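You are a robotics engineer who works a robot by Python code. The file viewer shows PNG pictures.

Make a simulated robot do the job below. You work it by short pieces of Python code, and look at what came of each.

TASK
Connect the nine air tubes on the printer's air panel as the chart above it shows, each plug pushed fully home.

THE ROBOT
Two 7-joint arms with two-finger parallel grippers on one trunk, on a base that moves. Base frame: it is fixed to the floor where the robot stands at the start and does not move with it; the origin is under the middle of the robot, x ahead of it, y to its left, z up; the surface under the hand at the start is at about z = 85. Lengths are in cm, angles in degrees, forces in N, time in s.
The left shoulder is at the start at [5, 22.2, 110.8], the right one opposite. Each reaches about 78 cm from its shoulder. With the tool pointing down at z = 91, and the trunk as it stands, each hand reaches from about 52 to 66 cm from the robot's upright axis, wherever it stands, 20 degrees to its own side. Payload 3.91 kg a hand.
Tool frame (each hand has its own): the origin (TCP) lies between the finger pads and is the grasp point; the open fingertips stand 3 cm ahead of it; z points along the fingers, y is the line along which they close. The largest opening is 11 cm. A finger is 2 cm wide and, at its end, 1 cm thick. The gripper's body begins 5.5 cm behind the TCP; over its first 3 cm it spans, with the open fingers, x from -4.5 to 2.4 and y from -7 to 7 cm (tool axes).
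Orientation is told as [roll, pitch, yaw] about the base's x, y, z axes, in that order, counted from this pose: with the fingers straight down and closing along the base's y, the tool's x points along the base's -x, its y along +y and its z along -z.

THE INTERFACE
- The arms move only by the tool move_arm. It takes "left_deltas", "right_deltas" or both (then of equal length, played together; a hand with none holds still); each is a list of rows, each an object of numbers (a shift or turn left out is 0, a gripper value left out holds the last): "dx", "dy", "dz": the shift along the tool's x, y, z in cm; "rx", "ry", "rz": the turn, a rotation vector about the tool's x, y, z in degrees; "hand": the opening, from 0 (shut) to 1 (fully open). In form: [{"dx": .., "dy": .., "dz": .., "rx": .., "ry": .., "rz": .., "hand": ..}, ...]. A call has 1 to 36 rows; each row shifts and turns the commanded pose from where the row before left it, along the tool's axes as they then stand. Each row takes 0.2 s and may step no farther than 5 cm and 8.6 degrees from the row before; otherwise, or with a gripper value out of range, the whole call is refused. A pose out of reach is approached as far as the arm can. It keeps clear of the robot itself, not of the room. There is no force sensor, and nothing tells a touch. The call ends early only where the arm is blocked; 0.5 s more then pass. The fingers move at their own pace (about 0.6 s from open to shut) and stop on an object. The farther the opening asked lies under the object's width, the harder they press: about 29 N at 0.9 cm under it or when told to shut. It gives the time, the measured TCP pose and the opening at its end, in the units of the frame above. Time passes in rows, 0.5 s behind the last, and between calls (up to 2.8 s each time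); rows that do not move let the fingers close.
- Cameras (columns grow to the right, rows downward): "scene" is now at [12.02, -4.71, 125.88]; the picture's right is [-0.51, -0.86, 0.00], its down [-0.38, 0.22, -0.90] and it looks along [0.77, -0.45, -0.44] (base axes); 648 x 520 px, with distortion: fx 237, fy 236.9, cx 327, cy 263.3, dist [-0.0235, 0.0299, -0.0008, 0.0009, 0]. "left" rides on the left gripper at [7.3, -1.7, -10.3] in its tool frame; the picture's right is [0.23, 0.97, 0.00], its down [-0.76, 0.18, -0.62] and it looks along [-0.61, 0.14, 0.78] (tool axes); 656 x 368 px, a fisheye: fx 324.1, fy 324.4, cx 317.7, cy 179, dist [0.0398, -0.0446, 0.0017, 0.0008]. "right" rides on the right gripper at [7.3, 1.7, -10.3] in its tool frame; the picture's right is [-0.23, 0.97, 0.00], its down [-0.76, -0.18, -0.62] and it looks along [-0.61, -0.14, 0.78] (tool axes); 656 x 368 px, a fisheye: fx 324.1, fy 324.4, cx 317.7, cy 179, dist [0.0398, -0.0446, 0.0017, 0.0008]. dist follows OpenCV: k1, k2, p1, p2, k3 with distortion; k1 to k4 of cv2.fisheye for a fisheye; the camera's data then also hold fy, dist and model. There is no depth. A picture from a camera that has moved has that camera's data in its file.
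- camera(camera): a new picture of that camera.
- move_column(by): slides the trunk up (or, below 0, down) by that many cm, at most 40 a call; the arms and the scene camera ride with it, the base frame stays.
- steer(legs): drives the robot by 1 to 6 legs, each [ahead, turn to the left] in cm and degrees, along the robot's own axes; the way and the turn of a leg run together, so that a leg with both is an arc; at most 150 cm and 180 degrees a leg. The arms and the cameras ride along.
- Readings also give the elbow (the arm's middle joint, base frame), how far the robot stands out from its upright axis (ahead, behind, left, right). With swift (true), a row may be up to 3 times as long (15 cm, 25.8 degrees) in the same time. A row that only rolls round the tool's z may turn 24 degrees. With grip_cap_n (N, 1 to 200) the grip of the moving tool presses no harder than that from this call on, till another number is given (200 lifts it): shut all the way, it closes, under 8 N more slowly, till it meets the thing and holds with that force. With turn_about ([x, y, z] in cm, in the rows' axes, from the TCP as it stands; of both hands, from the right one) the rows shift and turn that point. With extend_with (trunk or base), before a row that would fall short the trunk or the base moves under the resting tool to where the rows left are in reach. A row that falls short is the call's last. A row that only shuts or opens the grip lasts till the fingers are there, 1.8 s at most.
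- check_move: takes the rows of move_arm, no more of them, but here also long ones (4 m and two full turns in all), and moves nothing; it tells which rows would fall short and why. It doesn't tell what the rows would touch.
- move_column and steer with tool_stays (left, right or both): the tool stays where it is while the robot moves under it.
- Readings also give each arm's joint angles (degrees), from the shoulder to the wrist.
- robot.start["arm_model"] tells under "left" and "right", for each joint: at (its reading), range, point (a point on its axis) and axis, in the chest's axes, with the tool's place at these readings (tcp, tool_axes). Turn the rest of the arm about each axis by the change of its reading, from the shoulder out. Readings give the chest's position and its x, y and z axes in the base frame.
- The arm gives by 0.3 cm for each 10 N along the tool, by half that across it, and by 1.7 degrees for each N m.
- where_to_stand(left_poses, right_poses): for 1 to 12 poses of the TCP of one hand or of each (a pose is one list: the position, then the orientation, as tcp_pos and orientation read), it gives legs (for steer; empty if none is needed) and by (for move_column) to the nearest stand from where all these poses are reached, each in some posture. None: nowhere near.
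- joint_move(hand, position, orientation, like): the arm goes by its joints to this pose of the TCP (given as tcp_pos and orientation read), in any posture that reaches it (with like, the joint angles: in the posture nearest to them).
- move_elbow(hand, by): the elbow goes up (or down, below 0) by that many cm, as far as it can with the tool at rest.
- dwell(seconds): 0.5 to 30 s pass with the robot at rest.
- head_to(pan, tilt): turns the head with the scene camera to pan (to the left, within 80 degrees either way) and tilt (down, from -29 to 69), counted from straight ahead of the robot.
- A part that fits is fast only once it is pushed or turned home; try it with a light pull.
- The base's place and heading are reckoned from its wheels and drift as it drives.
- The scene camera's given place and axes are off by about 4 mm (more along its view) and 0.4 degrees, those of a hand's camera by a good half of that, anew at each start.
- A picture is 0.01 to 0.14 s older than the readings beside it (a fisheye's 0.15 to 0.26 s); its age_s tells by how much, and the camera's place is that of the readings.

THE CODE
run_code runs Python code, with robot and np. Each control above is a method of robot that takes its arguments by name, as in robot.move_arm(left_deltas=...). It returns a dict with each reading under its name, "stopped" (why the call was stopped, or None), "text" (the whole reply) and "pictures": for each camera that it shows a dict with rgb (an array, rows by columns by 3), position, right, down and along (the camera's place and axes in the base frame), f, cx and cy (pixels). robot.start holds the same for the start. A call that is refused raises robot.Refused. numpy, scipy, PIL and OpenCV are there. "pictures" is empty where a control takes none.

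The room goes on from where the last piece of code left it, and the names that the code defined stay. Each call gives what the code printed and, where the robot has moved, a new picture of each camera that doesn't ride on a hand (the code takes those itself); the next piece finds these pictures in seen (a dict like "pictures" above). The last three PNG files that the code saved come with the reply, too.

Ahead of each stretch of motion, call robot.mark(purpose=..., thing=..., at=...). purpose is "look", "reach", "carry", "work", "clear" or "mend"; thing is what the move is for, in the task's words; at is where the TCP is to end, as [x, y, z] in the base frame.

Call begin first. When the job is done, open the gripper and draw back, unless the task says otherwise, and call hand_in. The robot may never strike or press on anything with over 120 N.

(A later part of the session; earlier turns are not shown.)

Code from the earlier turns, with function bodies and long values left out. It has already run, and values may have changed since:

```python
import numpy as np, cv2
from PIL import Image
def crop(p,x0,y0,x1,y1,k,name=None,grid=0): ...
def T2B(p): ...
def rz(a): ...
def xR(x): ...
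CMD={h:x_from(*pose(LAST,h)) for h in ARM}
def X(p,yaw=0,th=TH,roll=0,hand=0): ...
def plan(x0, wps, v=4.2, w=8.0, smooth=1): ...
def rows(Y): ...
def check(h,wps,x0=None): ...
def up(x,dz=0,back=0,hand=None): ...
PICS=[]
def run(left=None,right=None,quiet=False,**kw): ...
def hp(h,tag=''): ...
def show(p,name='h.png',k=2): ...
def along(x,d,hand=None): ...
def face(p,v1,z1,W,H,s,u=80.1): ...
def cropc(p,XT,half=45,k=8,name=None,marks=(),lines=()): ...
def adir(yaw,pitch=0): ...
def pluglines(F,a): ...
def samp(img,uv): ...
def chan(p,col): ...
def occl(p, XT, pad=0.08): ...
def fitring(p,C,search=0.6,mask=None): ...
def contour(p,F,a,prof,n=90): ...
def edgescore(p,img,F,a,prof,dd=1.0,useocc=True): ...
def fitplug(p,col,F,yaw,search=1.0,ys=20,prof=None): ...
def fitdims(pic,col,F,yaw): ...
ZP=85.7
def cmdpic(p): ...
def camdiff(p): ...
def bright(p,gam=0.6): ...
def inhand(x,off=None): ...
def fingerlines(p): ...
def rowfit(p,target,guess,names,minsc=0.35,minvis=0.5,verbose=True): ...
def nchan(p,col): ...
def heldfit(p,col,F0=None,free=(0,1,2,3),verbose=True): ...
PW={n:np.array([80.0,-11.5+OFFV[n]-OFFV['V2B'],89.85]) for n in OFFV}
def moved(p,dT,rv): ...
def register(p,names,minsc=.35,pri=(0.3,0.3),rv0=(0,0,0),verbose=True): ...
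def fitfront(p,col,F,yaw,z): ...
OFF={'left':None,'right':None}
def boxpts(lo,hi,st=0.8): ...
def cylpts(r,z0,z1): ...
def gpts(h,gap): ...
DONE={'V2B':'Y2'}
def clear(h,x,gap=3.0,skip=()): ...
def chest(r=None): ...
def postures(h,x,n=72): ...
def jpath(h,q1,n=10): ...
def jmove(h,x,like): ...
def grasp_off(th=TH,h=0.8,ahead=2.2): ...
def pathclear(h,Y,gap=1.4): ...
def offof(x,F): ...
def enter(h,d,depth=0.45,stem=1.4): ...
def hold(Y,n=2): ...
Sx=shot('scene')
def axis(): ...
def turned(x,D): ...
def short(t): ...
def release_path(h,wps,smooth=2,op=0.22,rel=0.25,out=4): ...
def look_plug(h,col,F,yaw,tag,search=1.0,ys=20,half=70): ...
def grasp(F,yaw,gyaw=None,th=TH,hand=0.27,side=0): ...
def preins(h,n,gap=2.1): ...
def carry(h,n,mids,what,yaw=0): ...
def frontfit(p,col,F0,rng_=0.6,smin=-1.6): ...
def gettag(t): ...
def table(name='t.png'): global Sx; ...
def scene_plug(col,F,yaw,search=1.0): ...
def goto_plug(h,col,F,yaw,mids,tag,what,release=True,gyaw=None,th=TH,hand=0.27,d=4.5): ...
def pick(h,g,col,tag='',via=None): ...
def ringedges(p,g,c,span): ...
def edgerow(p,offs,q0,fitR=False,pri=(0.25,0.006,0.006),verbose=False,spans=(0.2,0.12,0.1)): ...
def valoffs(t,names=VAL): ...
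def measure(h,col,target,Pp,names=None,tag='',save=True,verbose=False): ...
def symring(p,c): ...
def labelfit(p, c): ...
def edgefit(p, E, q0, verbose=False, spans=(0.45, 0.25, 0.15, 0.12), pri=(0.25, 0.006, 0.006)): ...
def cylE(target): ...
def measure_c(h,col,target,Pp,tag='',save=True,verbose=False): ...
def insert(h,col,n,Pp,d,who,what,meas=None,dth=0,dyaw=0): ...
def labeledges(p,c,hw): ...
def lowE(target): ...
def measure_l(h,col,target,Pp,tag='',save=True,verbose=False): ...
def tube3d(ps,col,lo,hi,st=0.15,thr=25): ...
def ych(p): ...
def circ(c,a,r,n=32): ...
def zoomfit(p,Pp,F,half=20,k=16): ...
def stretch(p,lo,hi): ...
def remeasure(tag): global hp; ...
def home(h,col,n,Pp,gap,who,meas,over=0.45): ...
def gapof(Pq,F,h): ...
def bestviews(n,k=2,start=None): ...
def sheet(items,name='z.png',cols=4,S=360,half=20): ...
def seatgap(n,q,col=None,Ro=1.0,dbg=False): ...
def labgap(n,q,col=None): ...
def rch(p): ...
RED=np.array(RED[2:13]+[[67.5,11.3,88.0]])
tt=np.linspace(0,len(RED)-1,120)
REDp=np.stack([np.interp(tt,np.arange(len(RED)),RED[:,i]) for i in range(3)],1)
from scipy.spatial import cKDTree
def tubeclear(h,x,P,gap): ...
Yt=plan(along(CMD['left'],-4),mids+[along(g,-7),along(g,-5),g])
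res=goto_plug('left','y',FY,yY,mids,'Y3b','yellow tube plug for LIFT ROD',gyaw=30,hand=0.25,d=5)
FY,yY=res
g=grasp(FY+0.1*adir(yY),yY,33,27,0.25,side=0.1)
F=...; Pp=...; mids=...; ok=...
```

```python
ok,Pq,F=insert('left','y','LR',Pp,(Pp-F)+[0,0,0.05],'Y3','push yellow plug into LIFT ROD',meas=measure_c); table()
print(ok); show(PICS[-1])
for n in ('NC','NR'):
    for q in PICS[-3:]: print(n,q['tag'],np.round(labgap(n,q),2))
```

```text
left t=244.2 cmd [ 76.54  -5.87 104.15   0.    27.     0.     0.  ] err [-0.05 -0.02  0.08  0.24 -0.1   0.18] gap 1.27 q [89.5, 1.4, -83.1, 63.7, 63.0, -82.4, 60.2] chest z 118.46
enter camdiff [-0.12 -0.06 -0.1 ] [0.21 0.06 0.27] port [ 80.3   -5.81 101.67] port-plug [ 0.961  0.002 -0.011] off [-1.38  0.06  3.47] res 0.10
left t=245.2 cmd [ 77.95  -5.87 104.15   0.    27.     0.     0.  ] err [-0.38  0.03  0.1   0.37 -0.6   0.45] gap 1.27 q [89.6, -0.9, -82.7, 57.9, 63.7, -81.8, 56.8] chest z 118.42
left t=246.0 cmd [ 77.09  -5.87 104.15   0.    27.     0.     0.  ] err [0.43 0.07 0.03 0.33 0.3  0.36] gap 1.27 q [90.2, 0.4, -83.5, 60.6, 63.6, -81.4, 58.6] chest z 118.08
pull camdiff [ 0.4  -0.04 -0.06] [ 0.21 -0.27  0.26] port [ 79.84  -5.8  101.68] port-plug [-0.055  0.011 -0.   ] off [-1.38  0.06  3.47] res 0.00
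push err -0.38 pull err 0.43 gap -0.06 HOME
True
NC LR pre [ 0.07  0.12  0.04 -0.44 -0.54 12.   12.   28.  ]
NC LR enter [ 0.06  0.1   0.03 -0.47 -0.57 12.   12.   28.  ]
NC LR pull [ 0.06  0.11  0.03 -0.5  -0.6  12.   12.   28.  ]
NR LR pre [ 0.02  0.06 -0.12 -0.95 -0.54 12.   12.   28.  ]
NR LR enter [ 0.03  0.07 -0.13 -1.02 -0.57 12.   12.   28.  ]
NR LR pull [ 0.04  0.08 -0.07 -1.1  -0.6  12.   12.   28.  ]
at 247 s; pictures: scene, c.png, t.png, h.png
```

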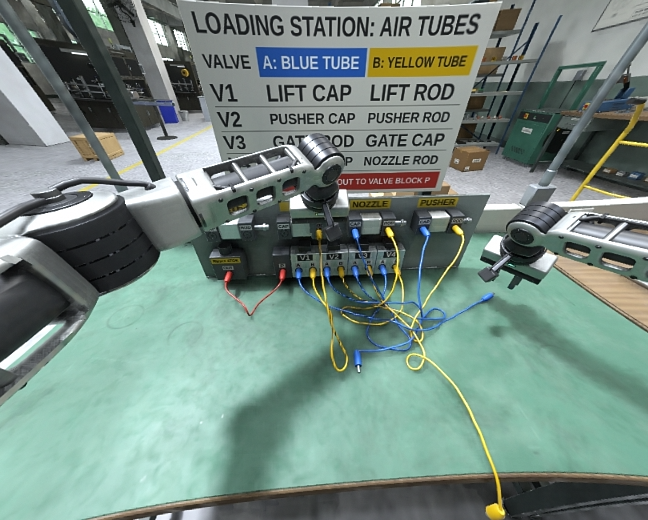

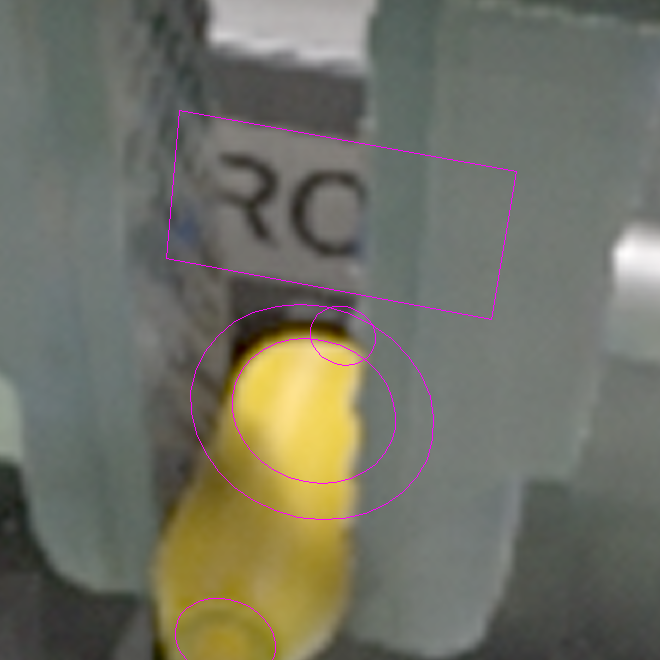

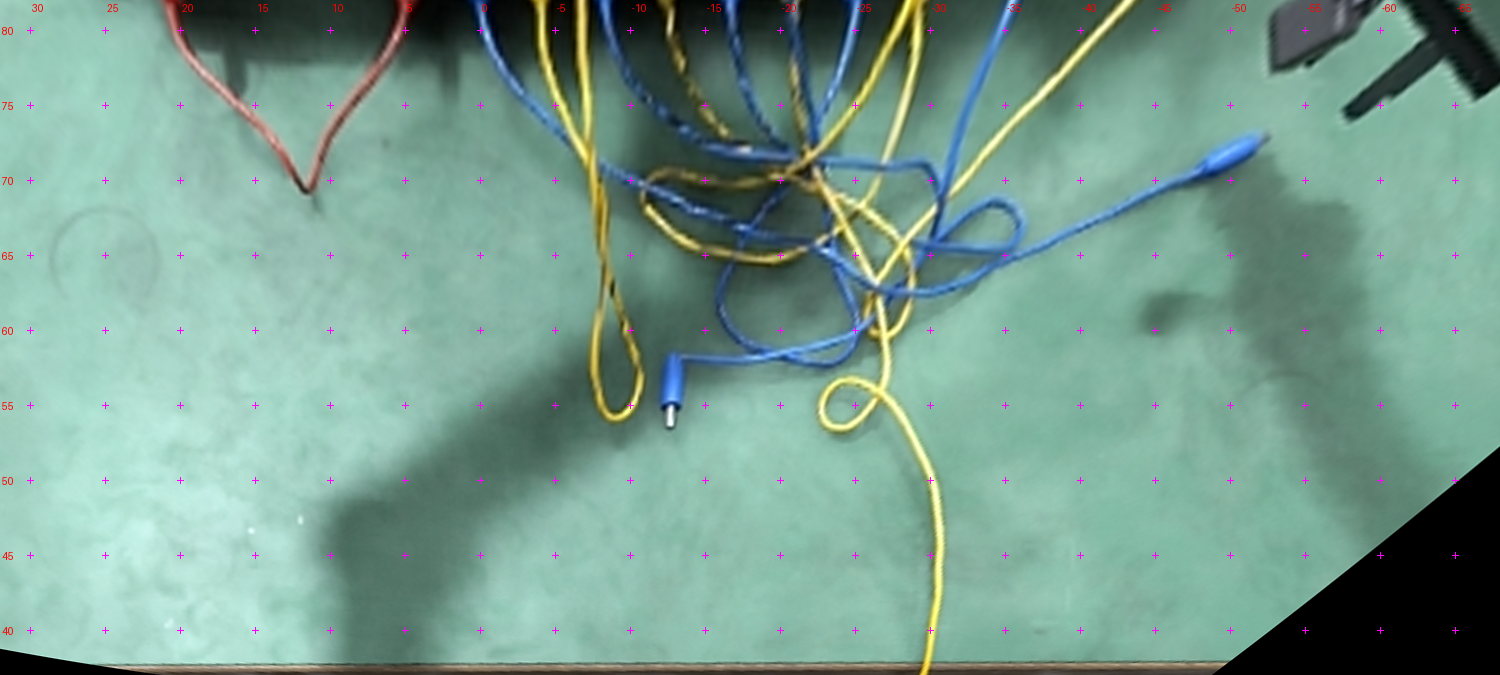

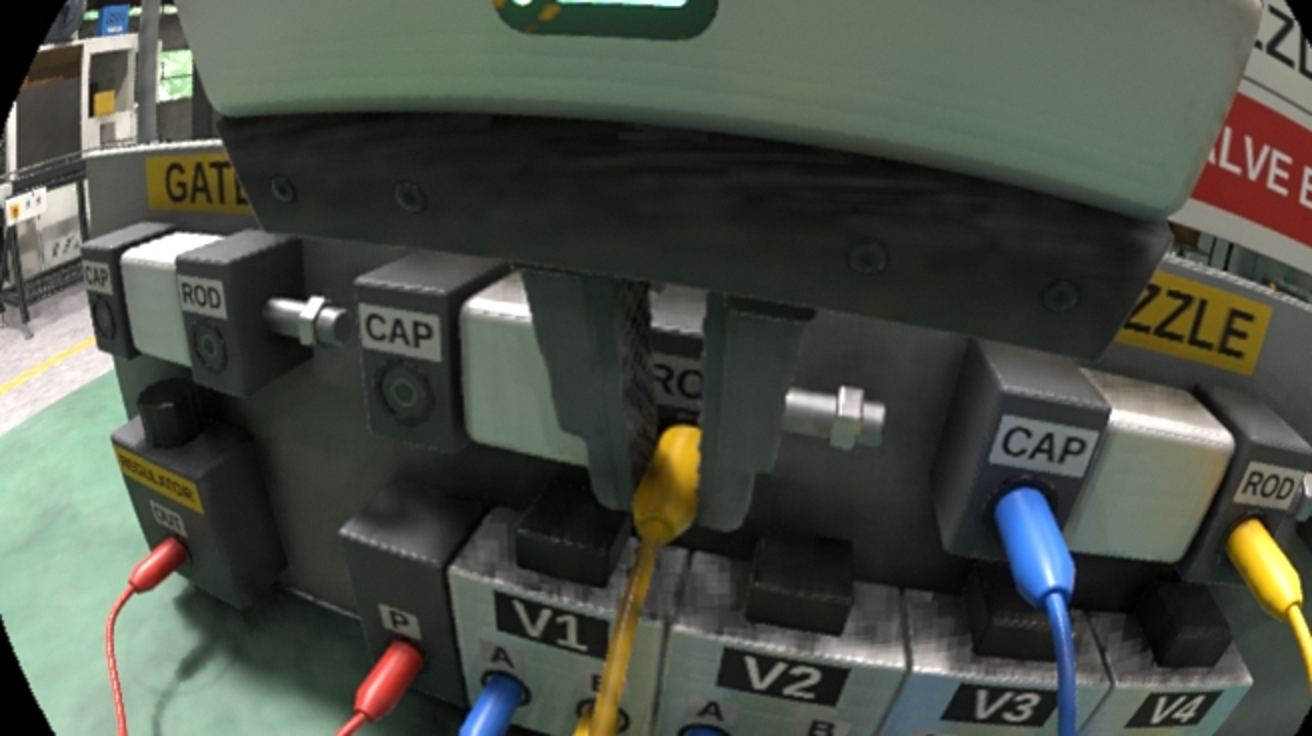

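```python
table(); FB1,yB1=scene_plug('b',[54.9,-12.7],180)
cropc(Sx,FB1,half=40,k=12,name='c.png',lines=pluglines(FB1,adir(yB1)))
FB1=np.array([FB1[0]-0.4,FB1[1],ZP]); yB1=yB1-360 if yB1>0 else yB1
for th in (27,20,12):
    for gy in (-180,-170,-160):
        g=grasp(FB1,yB1,gy,th,0.25)
        w=[along(CMD['left'],-4),X([64,-7,108],-50,th,0,.25),X([59,-11,103],-130,th,0,.25),along(g,-6),g]
        print(th,gy,short(check('left',w)))
```

```text
scene [ 55.24 -12.72  85.85] 176.4 6.2
27 -180 25 rows: every row is in reach
27 -170 24 rows: every row is in reach
27 -160 23 rows: every row is in reach
20 -180 25 rows: every row is in reach
20 -170 24 rows: every row is in reach
20 -160 23 rows: every row is in reach
12 -180 26 rows: every row is in reach
12 -170 24 rows: every row is in reach
12 -160 23 rows: every row is in reach
at 247 s; pictures: scene, t.png, c.png
```

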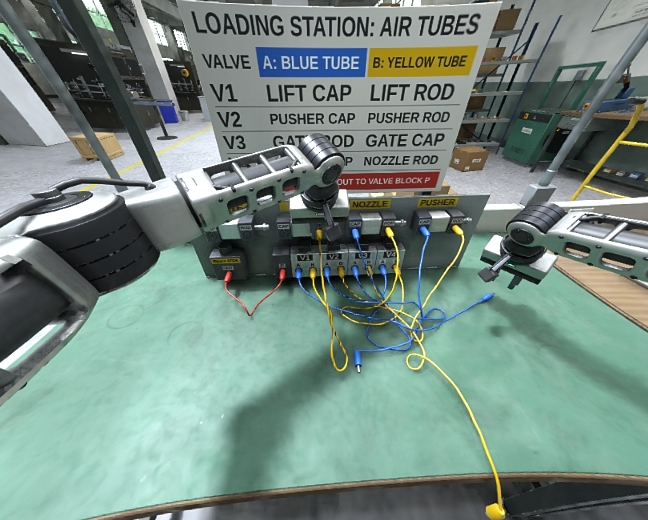

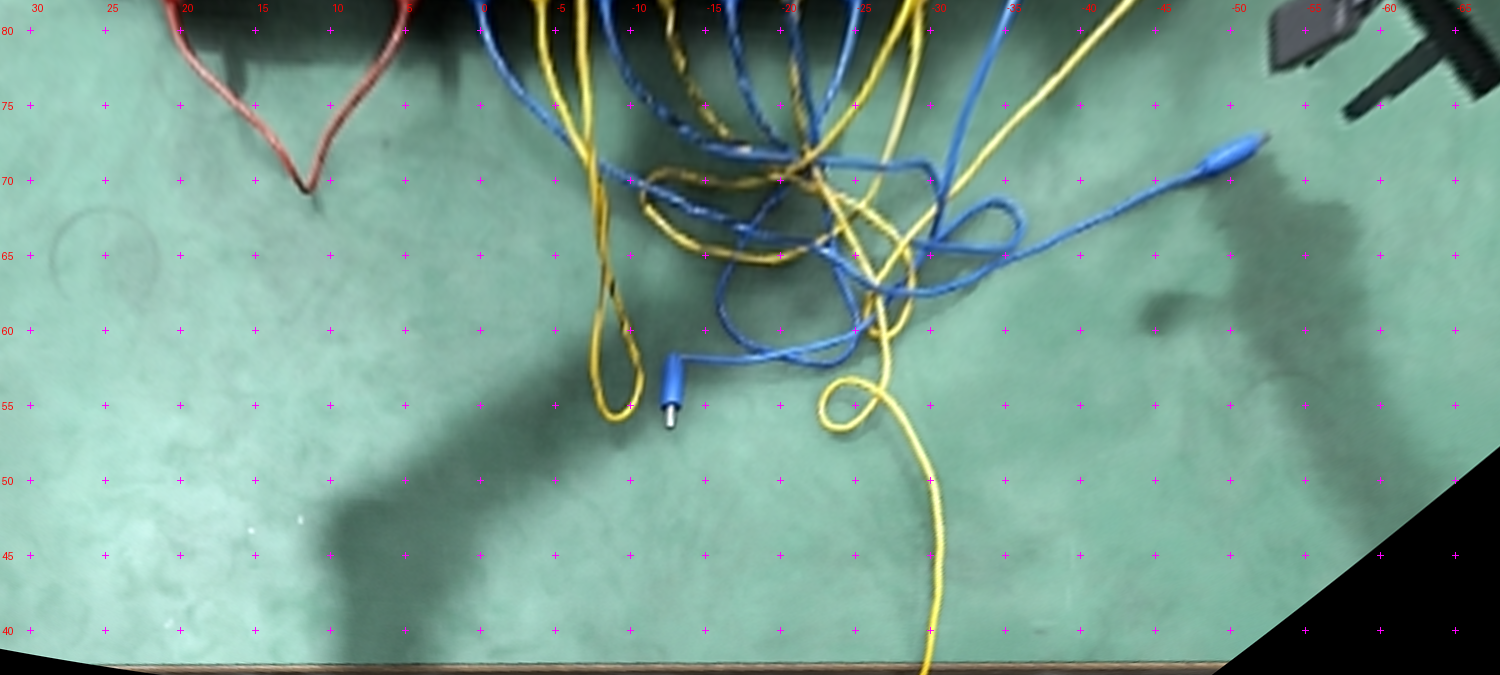

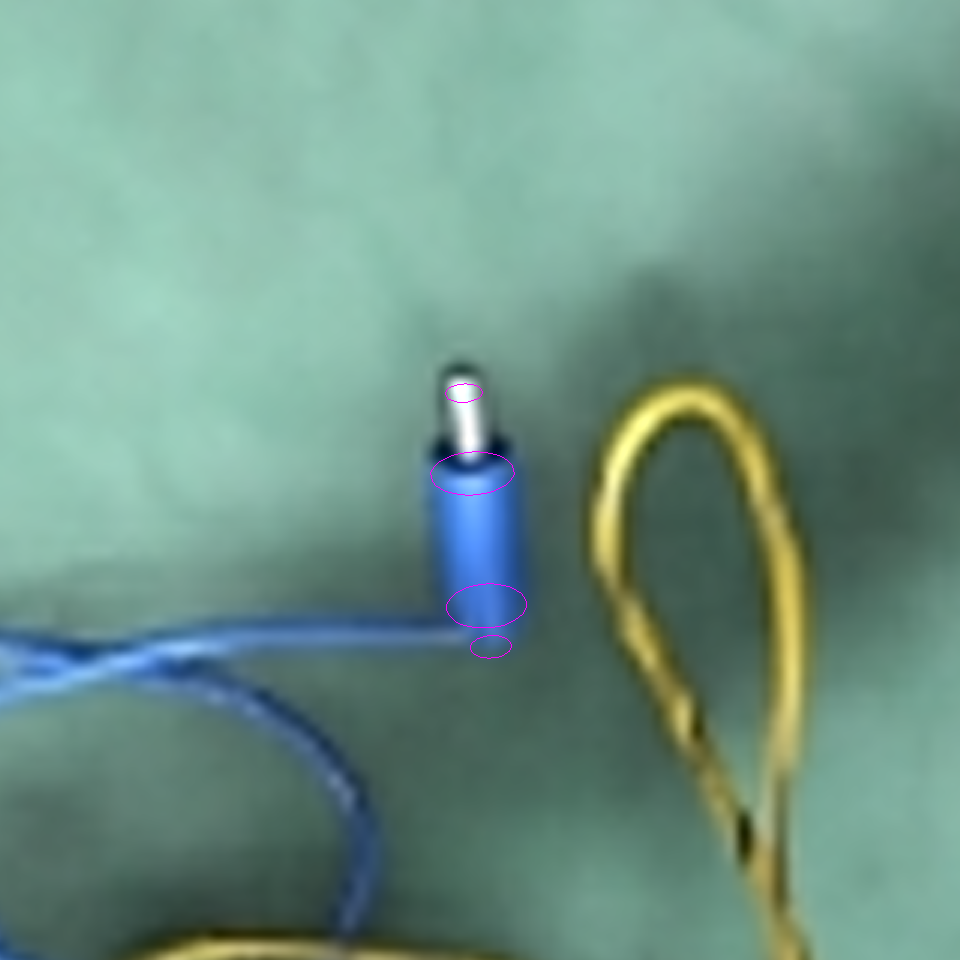

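```python
FB1=np.array([54.6,-12.7,ZP]); yB1=-181
g=grasp(FB1,yB1,-180,27,0.22); pre=up(g,4.5,-0.5)
Y,w=release_path('left',[X([66,-6,108],-25,27,0,.22),X([56,-8.5,105],-110,27,0,.22),X([54,-12.3,98.5],-174,27,0,.22),(pre,2.5)])
c=check('left',w+[g]); pcl=pathclear('left',np.vstack([Y[5:],g]),2.4); print(len(Y),pcl,short(c),g)
if 'every row' in c and pcl[0]>0.8:
    robot.mark(purpose='clear',thing='yellow plug in LIFT ROD',at=list(T2B(w[0][0][:3]))); run(left=Y[:2],quiet=True)
    robot.mark(purpose='reach',thing='blue tube plug for GATE ROD',at=list(T2B(g[:3])))
    run(left=hold(Y[2:],2)); res=look_plug('left','b',FB1,yB1,'B1b',search=.8,ys=10); table()
```

```text
31 (2.7, 'LR', 0) 28 rows: every row is in reach [  57.27070606  -12.72966909   88.06701007 -180.           27.            0.            0.22      ]
left t=253.4 cmd [  56.77  -12.73   92.57 -180.     27.      0.      0.22] err [ 0.02 -0.02  0.    0.2   0.1  -0.09] gap 2.44 q [75.4, -10.1, -84.3, 54.8, 97.7, -100.9, -115.8] chest z 118.03
plug [ 54.32 -12.44  85.7 ] -183.1 4.01 camdiff (array([ 0.16, -0.02, -0.17]), array([ 0.09, -0.04,  0.33]))
at 253 s; pictures: scene, h.png, c.png, t.png
```

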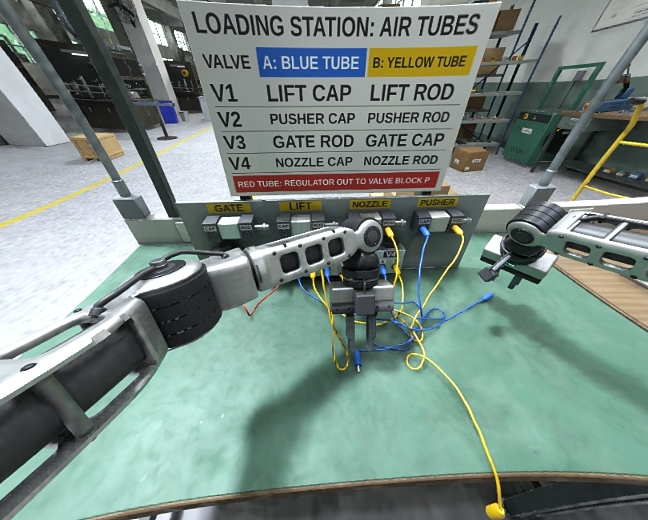

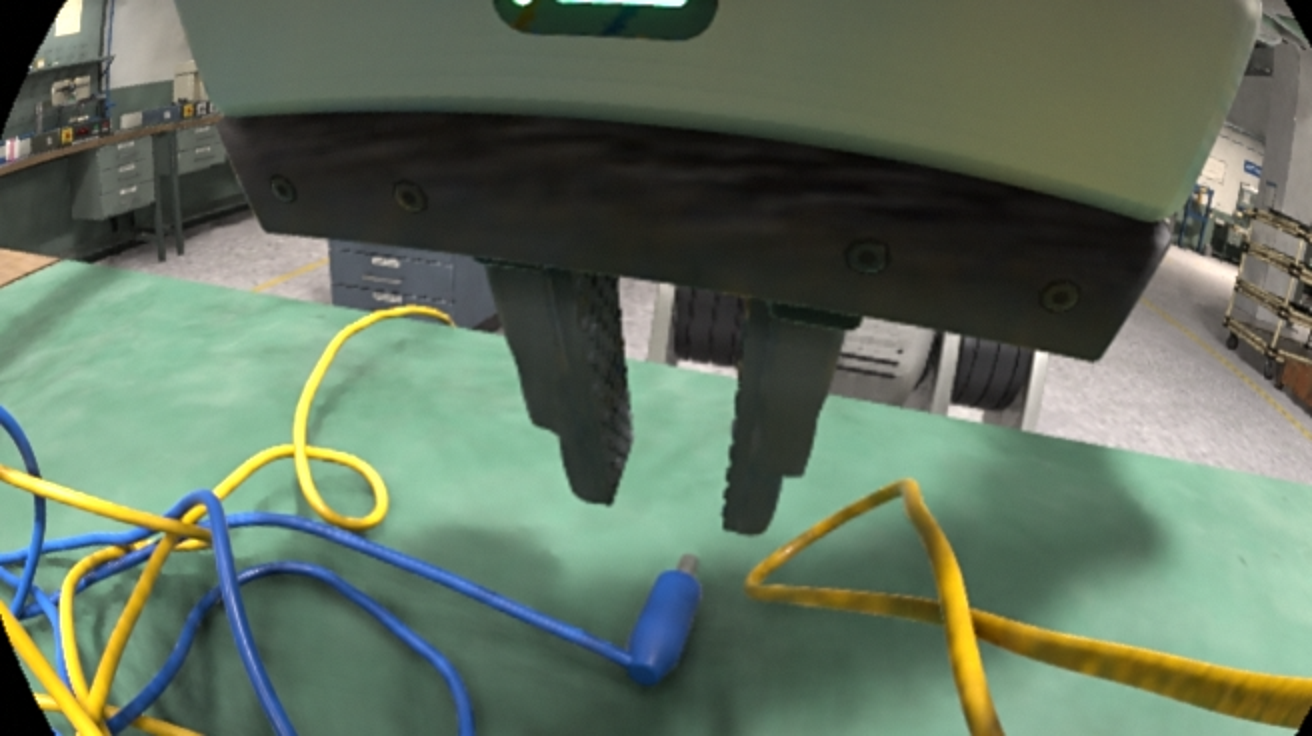

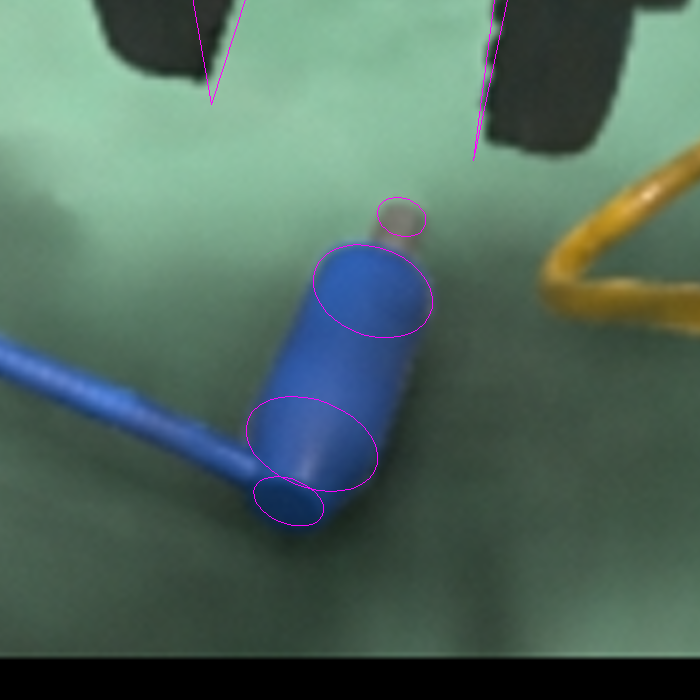

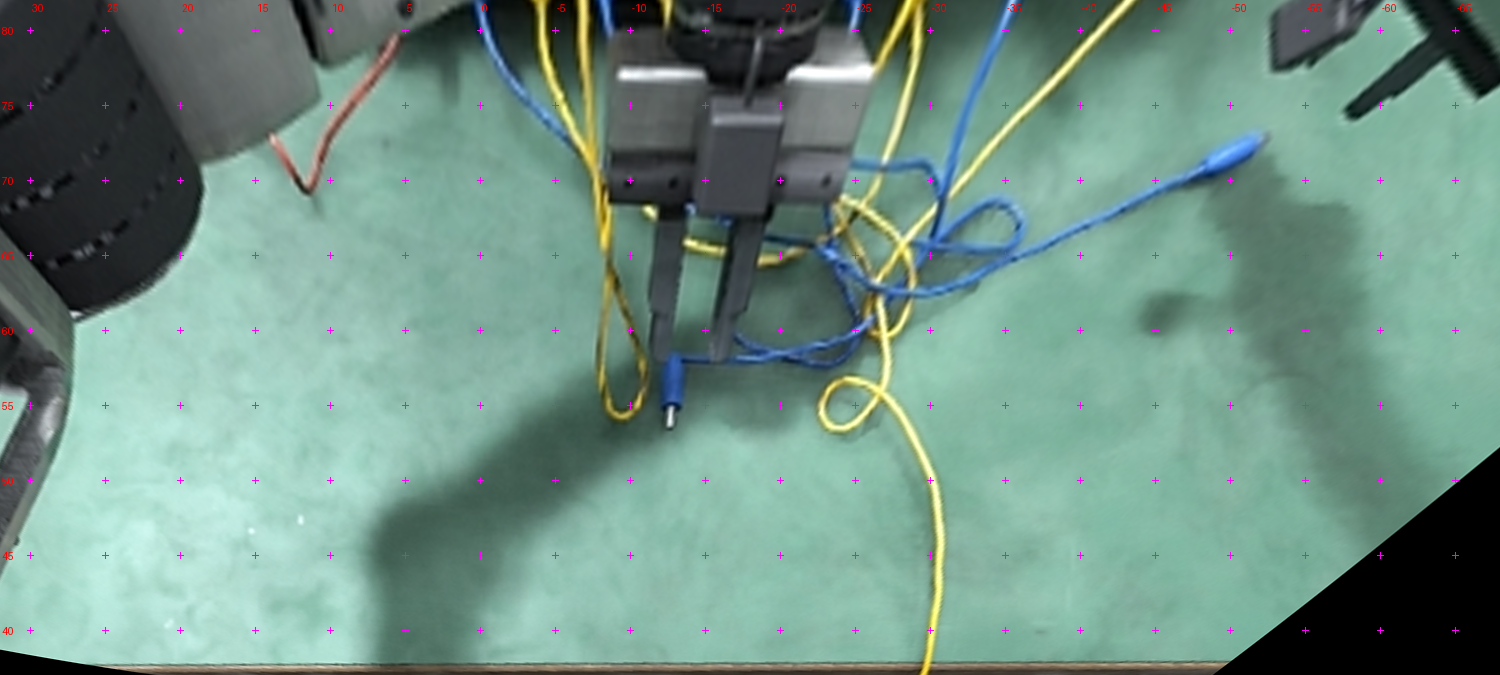

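```python
FB1,yB1=res
g=grasp(FB1+0.15*adir(yB1),yB1,-182,27,0.22,side=0.3)
via=up(g,1.7,-0.2); via[1]-=0.4
ok=pick('left',g,'b','B1b',via=via); show(PICS[-1]); table()
```

```text
left t=255.2 cmd [  56.83  -12.86   88.07 -182.     27.      0.      0.  ] err [-0.04 -0.05  0.18  0.1   0.   -0.09] gap 1.21 q [71.3, -12.8, -86.7, 48.6, 94.2, -98.3, -122.0] chest z 118.03
camdiff [0.15 0.   0.02] [ 0.03 -0.04  0.06]
OFF [-1.09 -0.01  3.33] along -0.19 ok True
at 255 s; pictures: scene, g.png, h.png, t.png
```

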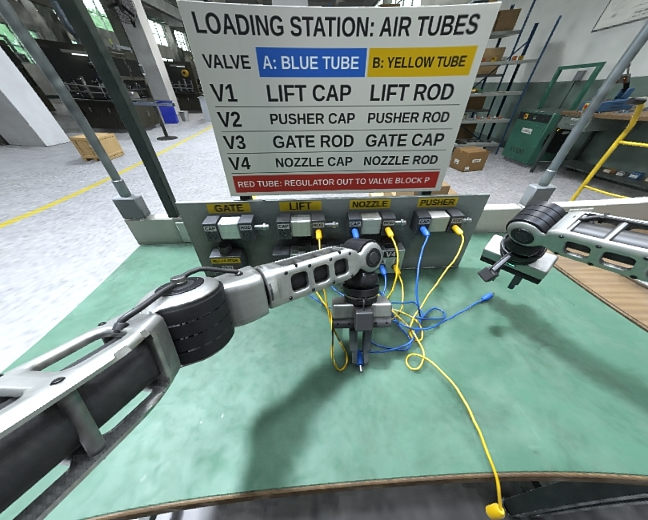

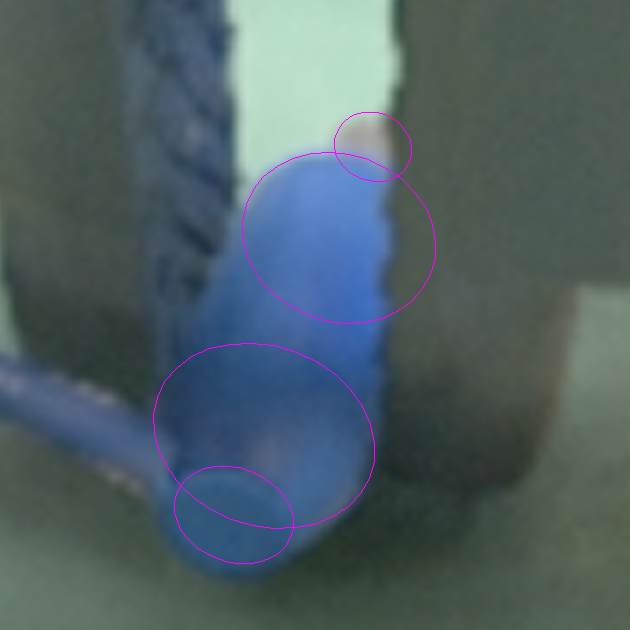

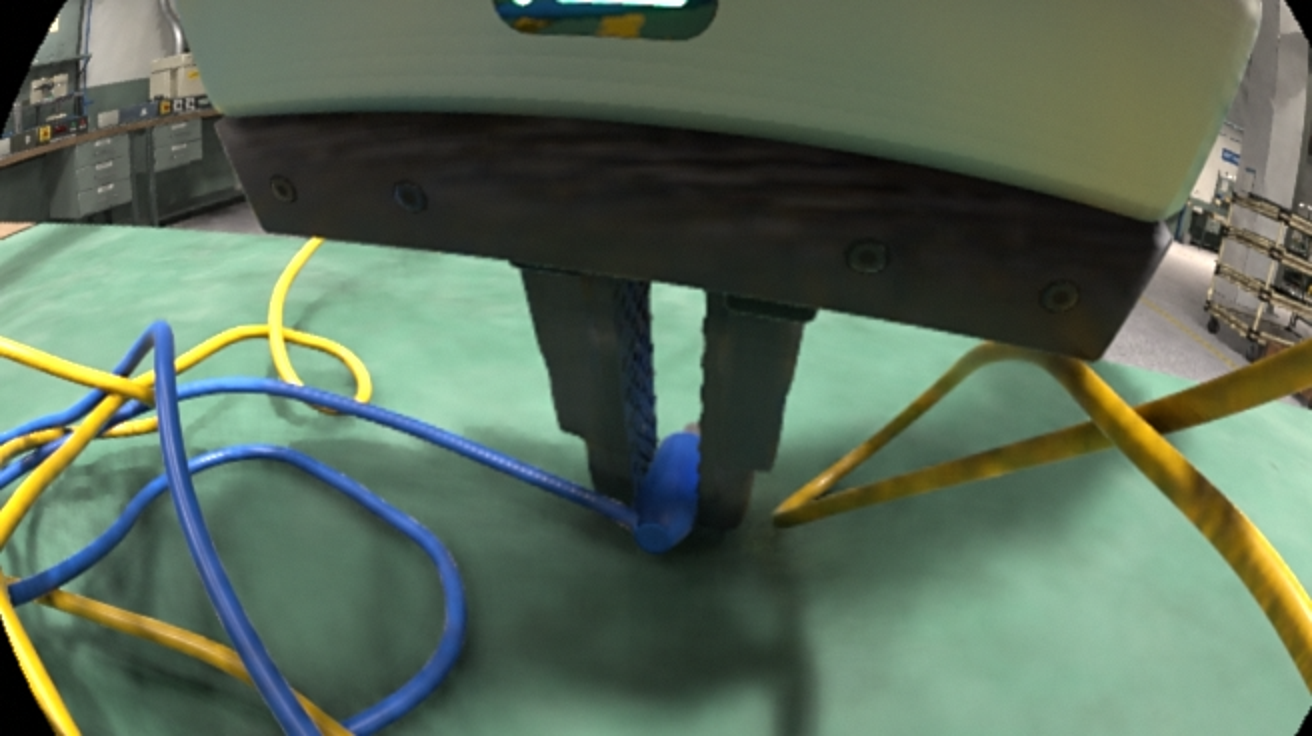

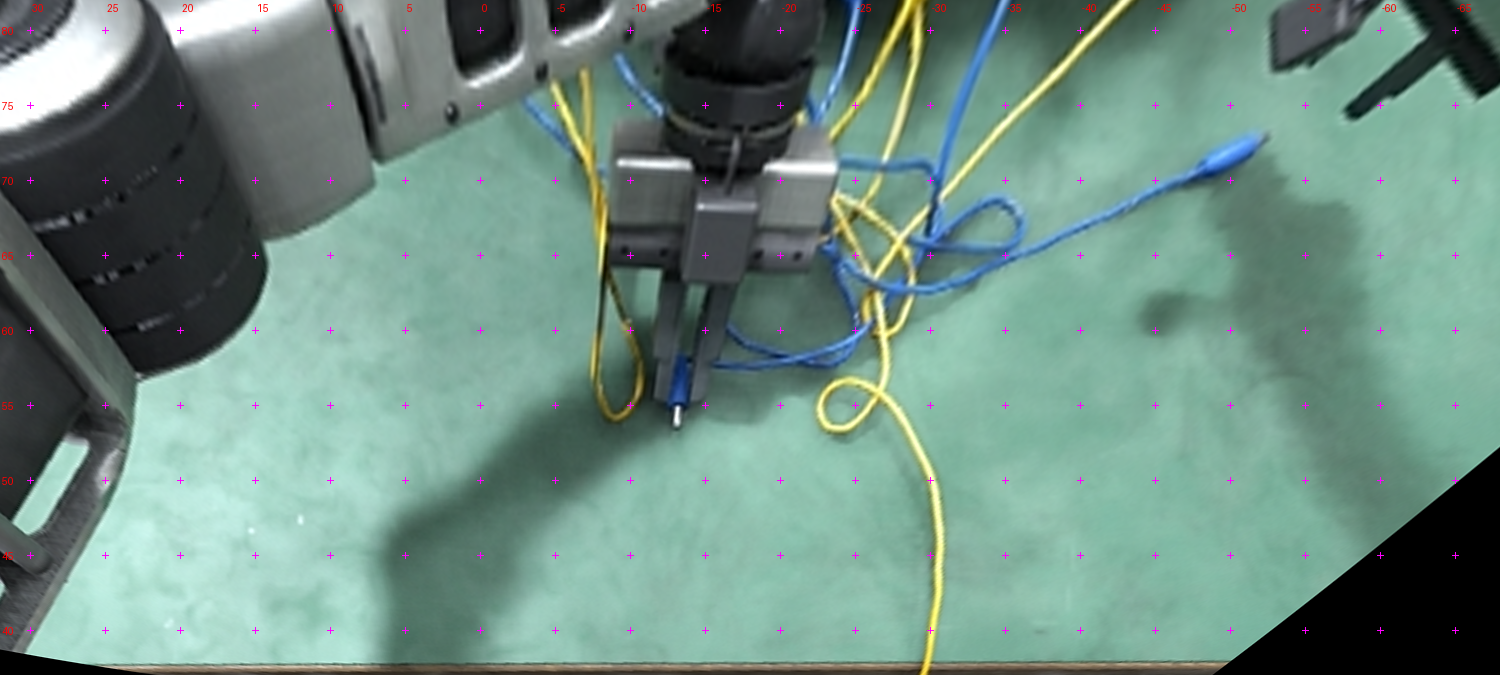

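```python
x=CMD['left'].copy()
w=[(up(x,5,-1.5),2.5),X([53,-12,102],-170,27,0,0),X([54,-6,105],-110,27,0,0),X([58,1,105.5],-50,27,0,0)]
Y=plan(x,w,smooth=2); pi=preins('left','GR'); c=check('left',w+[X([67,9.5,106],-8,27,0,0),pi,up(pi,0,-2.7)]); print(len(Y),pathclear('left',Y),short(c))
if 'every row' in c:
    robot.mark(purpose='carry',thing='blue tube plug to GATE ROD',at=list(T2B(up(pi,0,-2.1)[:3])))
    run(left=hold(Y,1)); p=hp('left','B1b mid'); show(p); table()
    print(frontfit(cmdpic(p),'b',inhand(p['cmd'],OFF['left'])),inhand(p['cmd'],OFF['left']))
```

```text
23 (5.11, 'NC', 3) 28 rows: every row is in reach
left t=260.1 cmd [ 58.    1.  105.5 -50.   27.    0.    0. ] err [-0.06 -0.06  0.14  0.24  0.    0.18] gap 1.22 q [85.4, 36.6, -75.5, 120.5, 78.7, -78.9, 31.4] chest z 117.91
(array([ 59.8319238 ,  -0.78603194, 103.03298993]), 0.5814189804054383, 17) [ 59.59167678  -0.90483063 103.03298993]
at 261 s; pictures: scene, h.png, t.png
```

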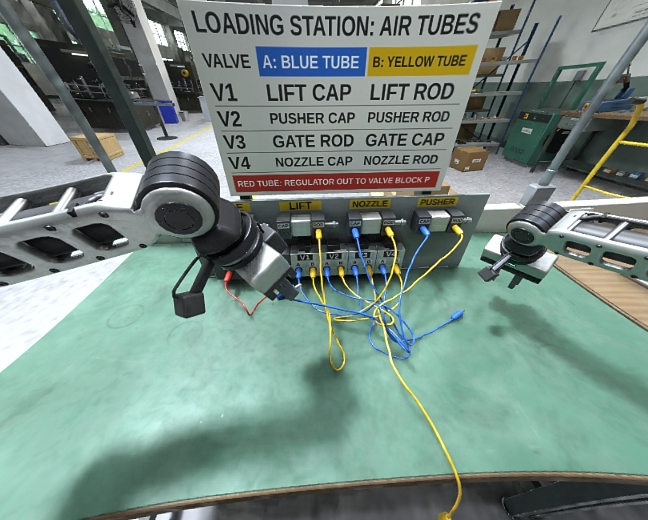

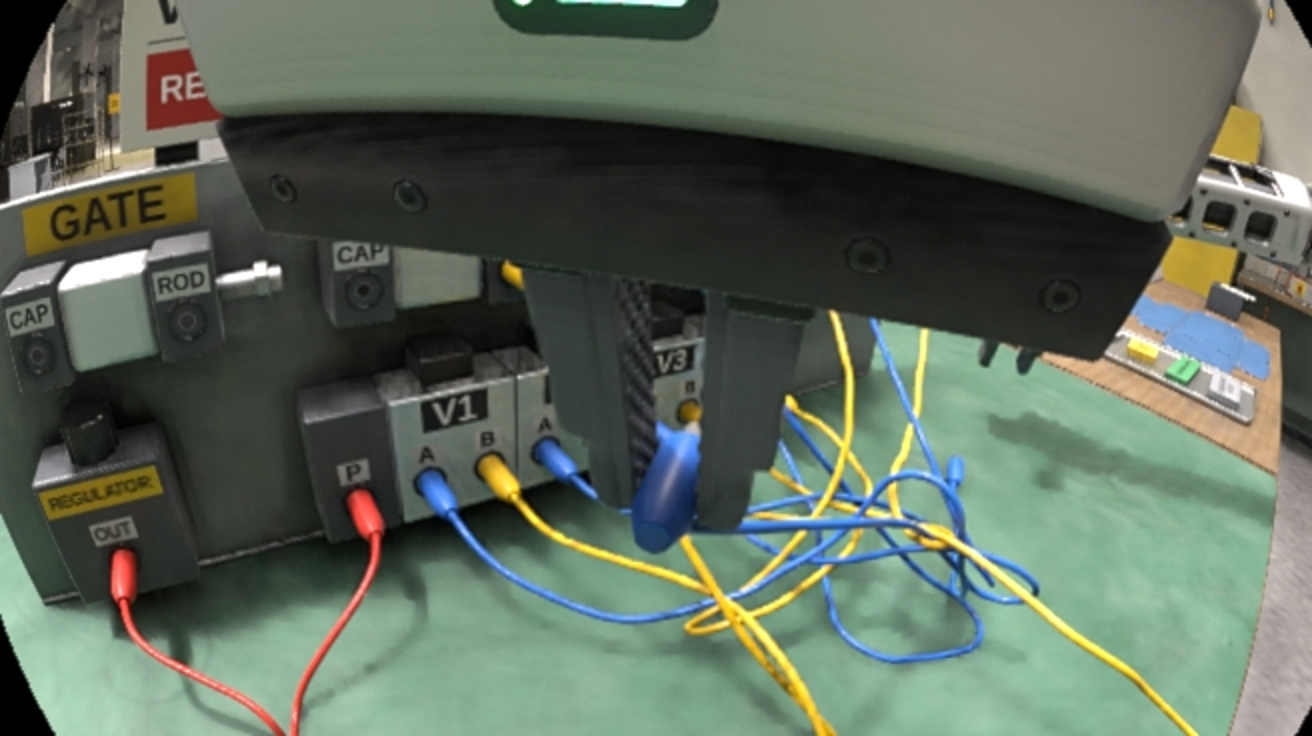

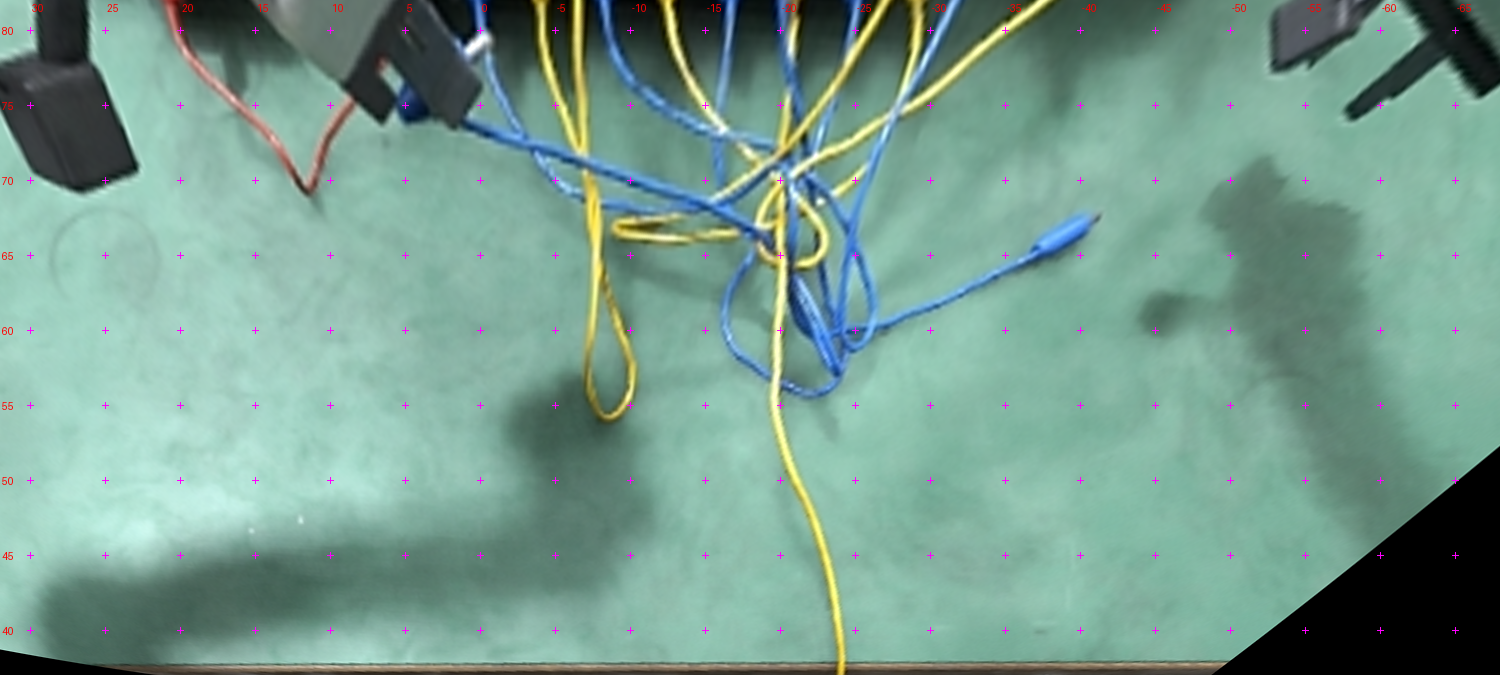

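```python
crop(Sx,300,215,480,385,7,name='c.png')
q=gettag('B1b mid'); Image.fromarray(q['rgb'][::-1,::-1][160:360,320:560]).resize((1440,1200),Image.BICUBIC).save('z.png')
pr=hp('right','wait3'); show(pr)
```

```text
at 261 s; pictures: c.png, z.png, h.png
```

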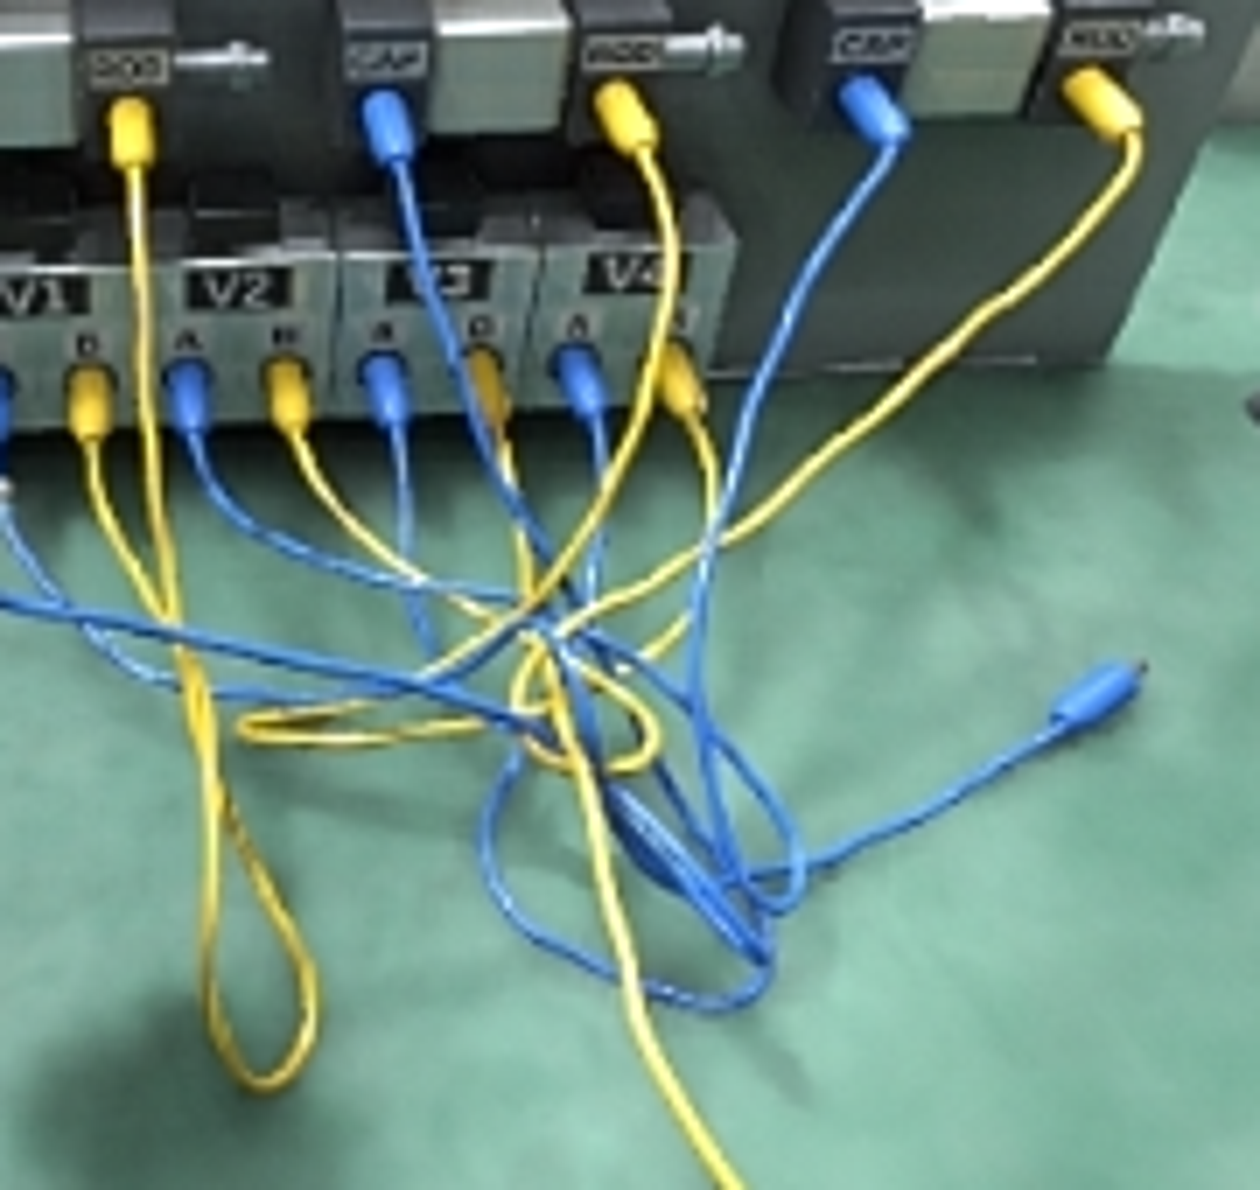

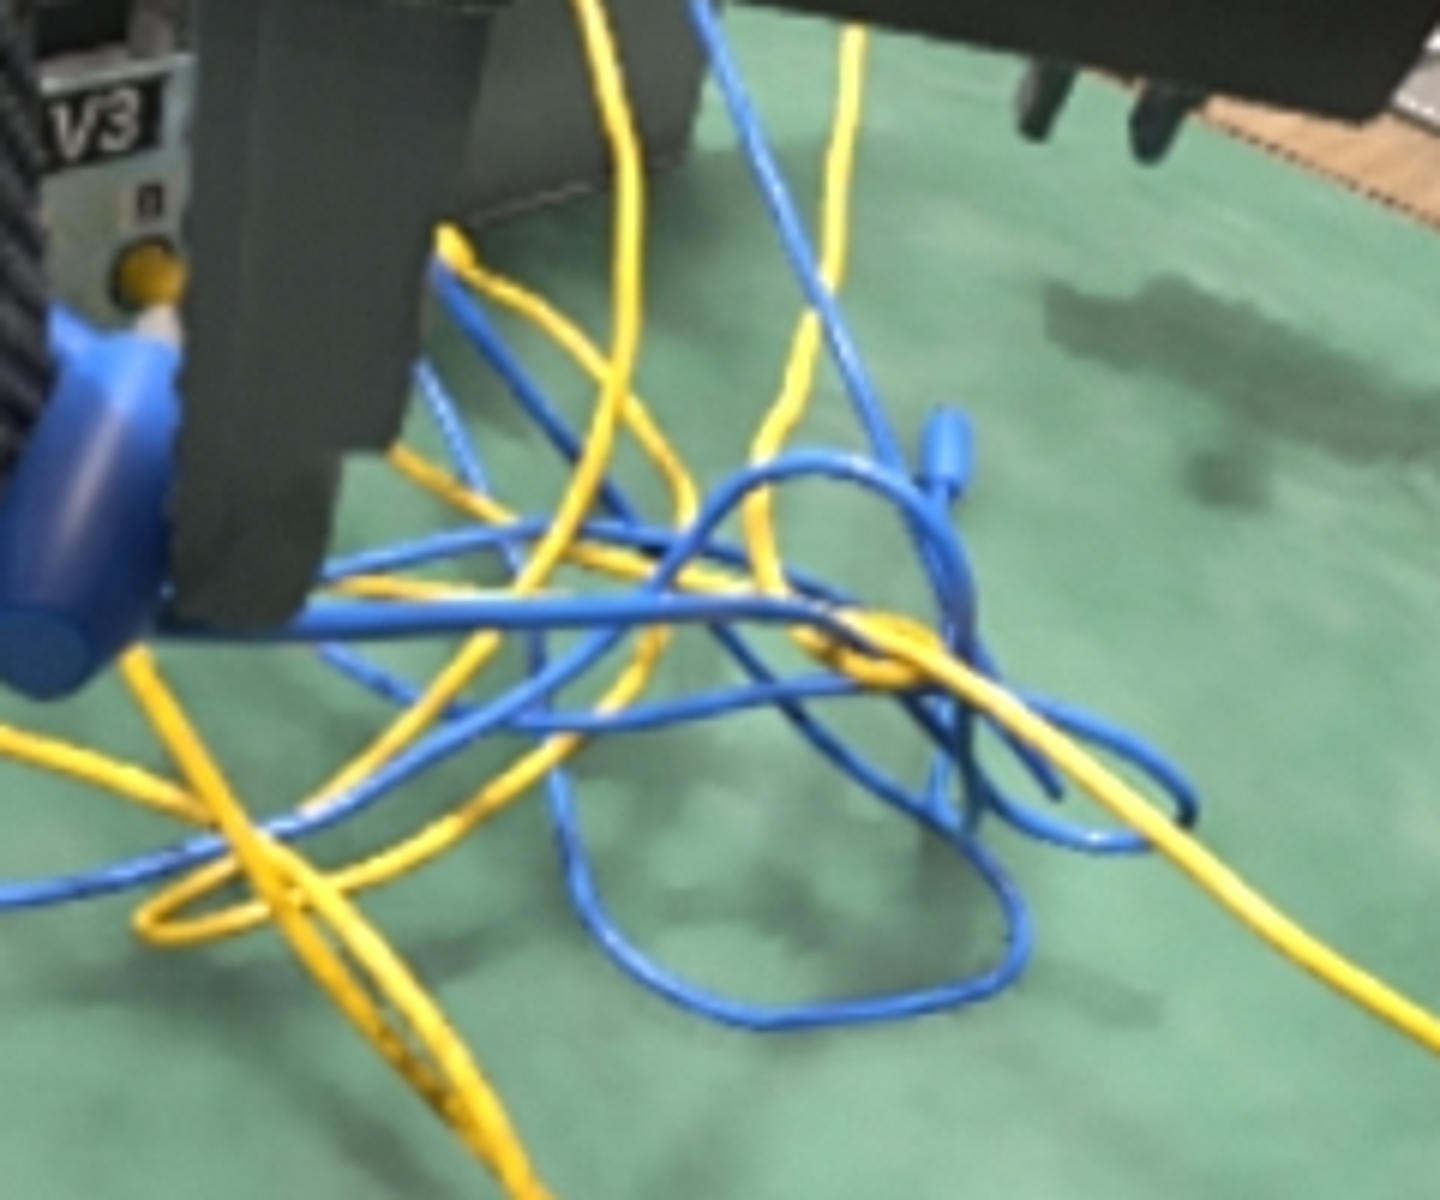

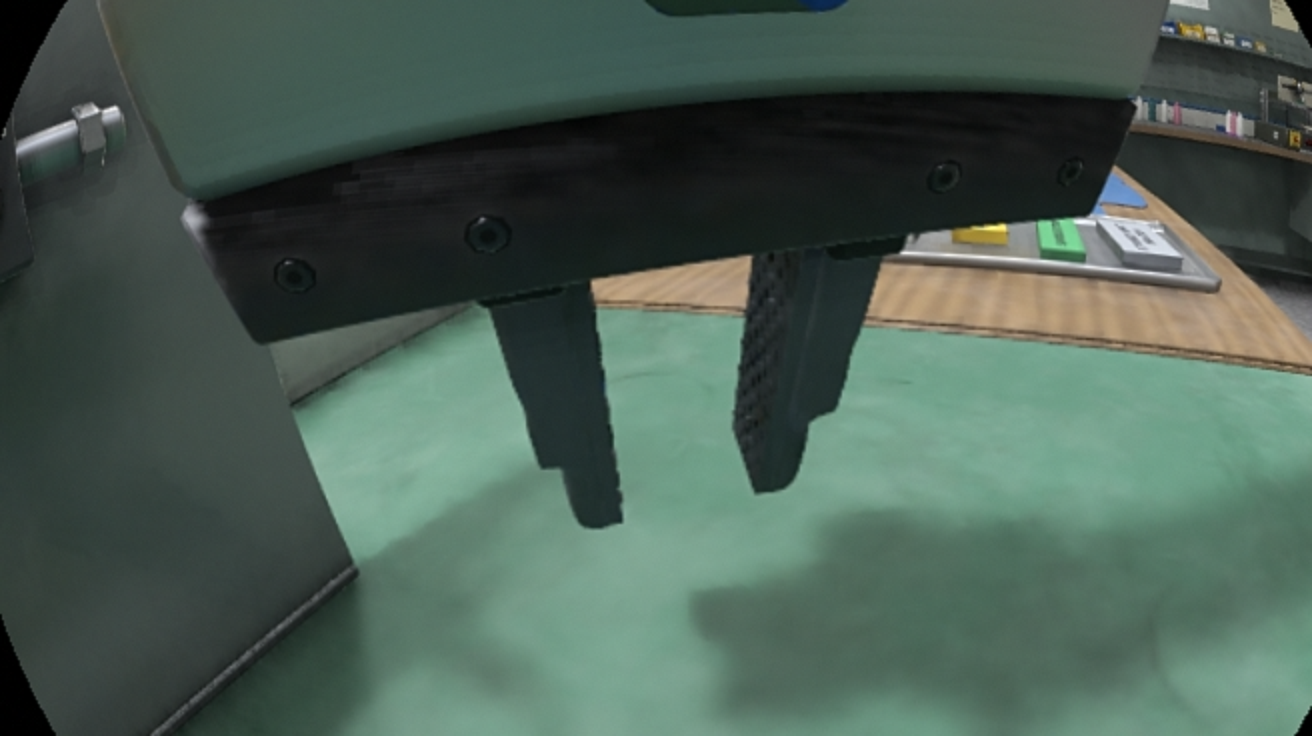

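```python
ok=carry('left','GR',[(X([66.5,8,105.5],-10,27,0,0),3.2)],'blue tube plug to GATE ROD')
if ok: p,Pp,F=measure_c('left','b','GR',PW['GR'],tag='pre',verbose=True); show(p); table()
```

```text
12 (2.22, 'cylG', 11) 10 rows: every row is in reach
left t=264.1 cmd [ 75.57  11.17 104.32   0.    27.     0.     0.  ] err [ 0.12  0.01  0.14  0.    0.3  -0.09] gap 1.22 q [87.2, 30.7, -79.5, 85.5, 65.5, -81.8, 51.9] chest z 117.99
{np.str_('GC'): 36, np.str_('GR'): 6, np.str_('LC'): 36, np.str_('LR'): 33, np.str_('NC'): 0, np.str_('NR'): 0, np.str_('PC'): 0, np.str_('PR'): 0} med 0.39 yaw -0.19 slope -0.21
pre camdiff [-0.08  0.07 -0.01] [ 0.   -0.07 -0.12] port [ 80.21  11.25 101.63] port-plug [ 2.147  0.078 -0.224] off [-1.1   0.01  3.33] res 0.10
at 266 s; pictures: scene, c.png, h.png, t.png
```

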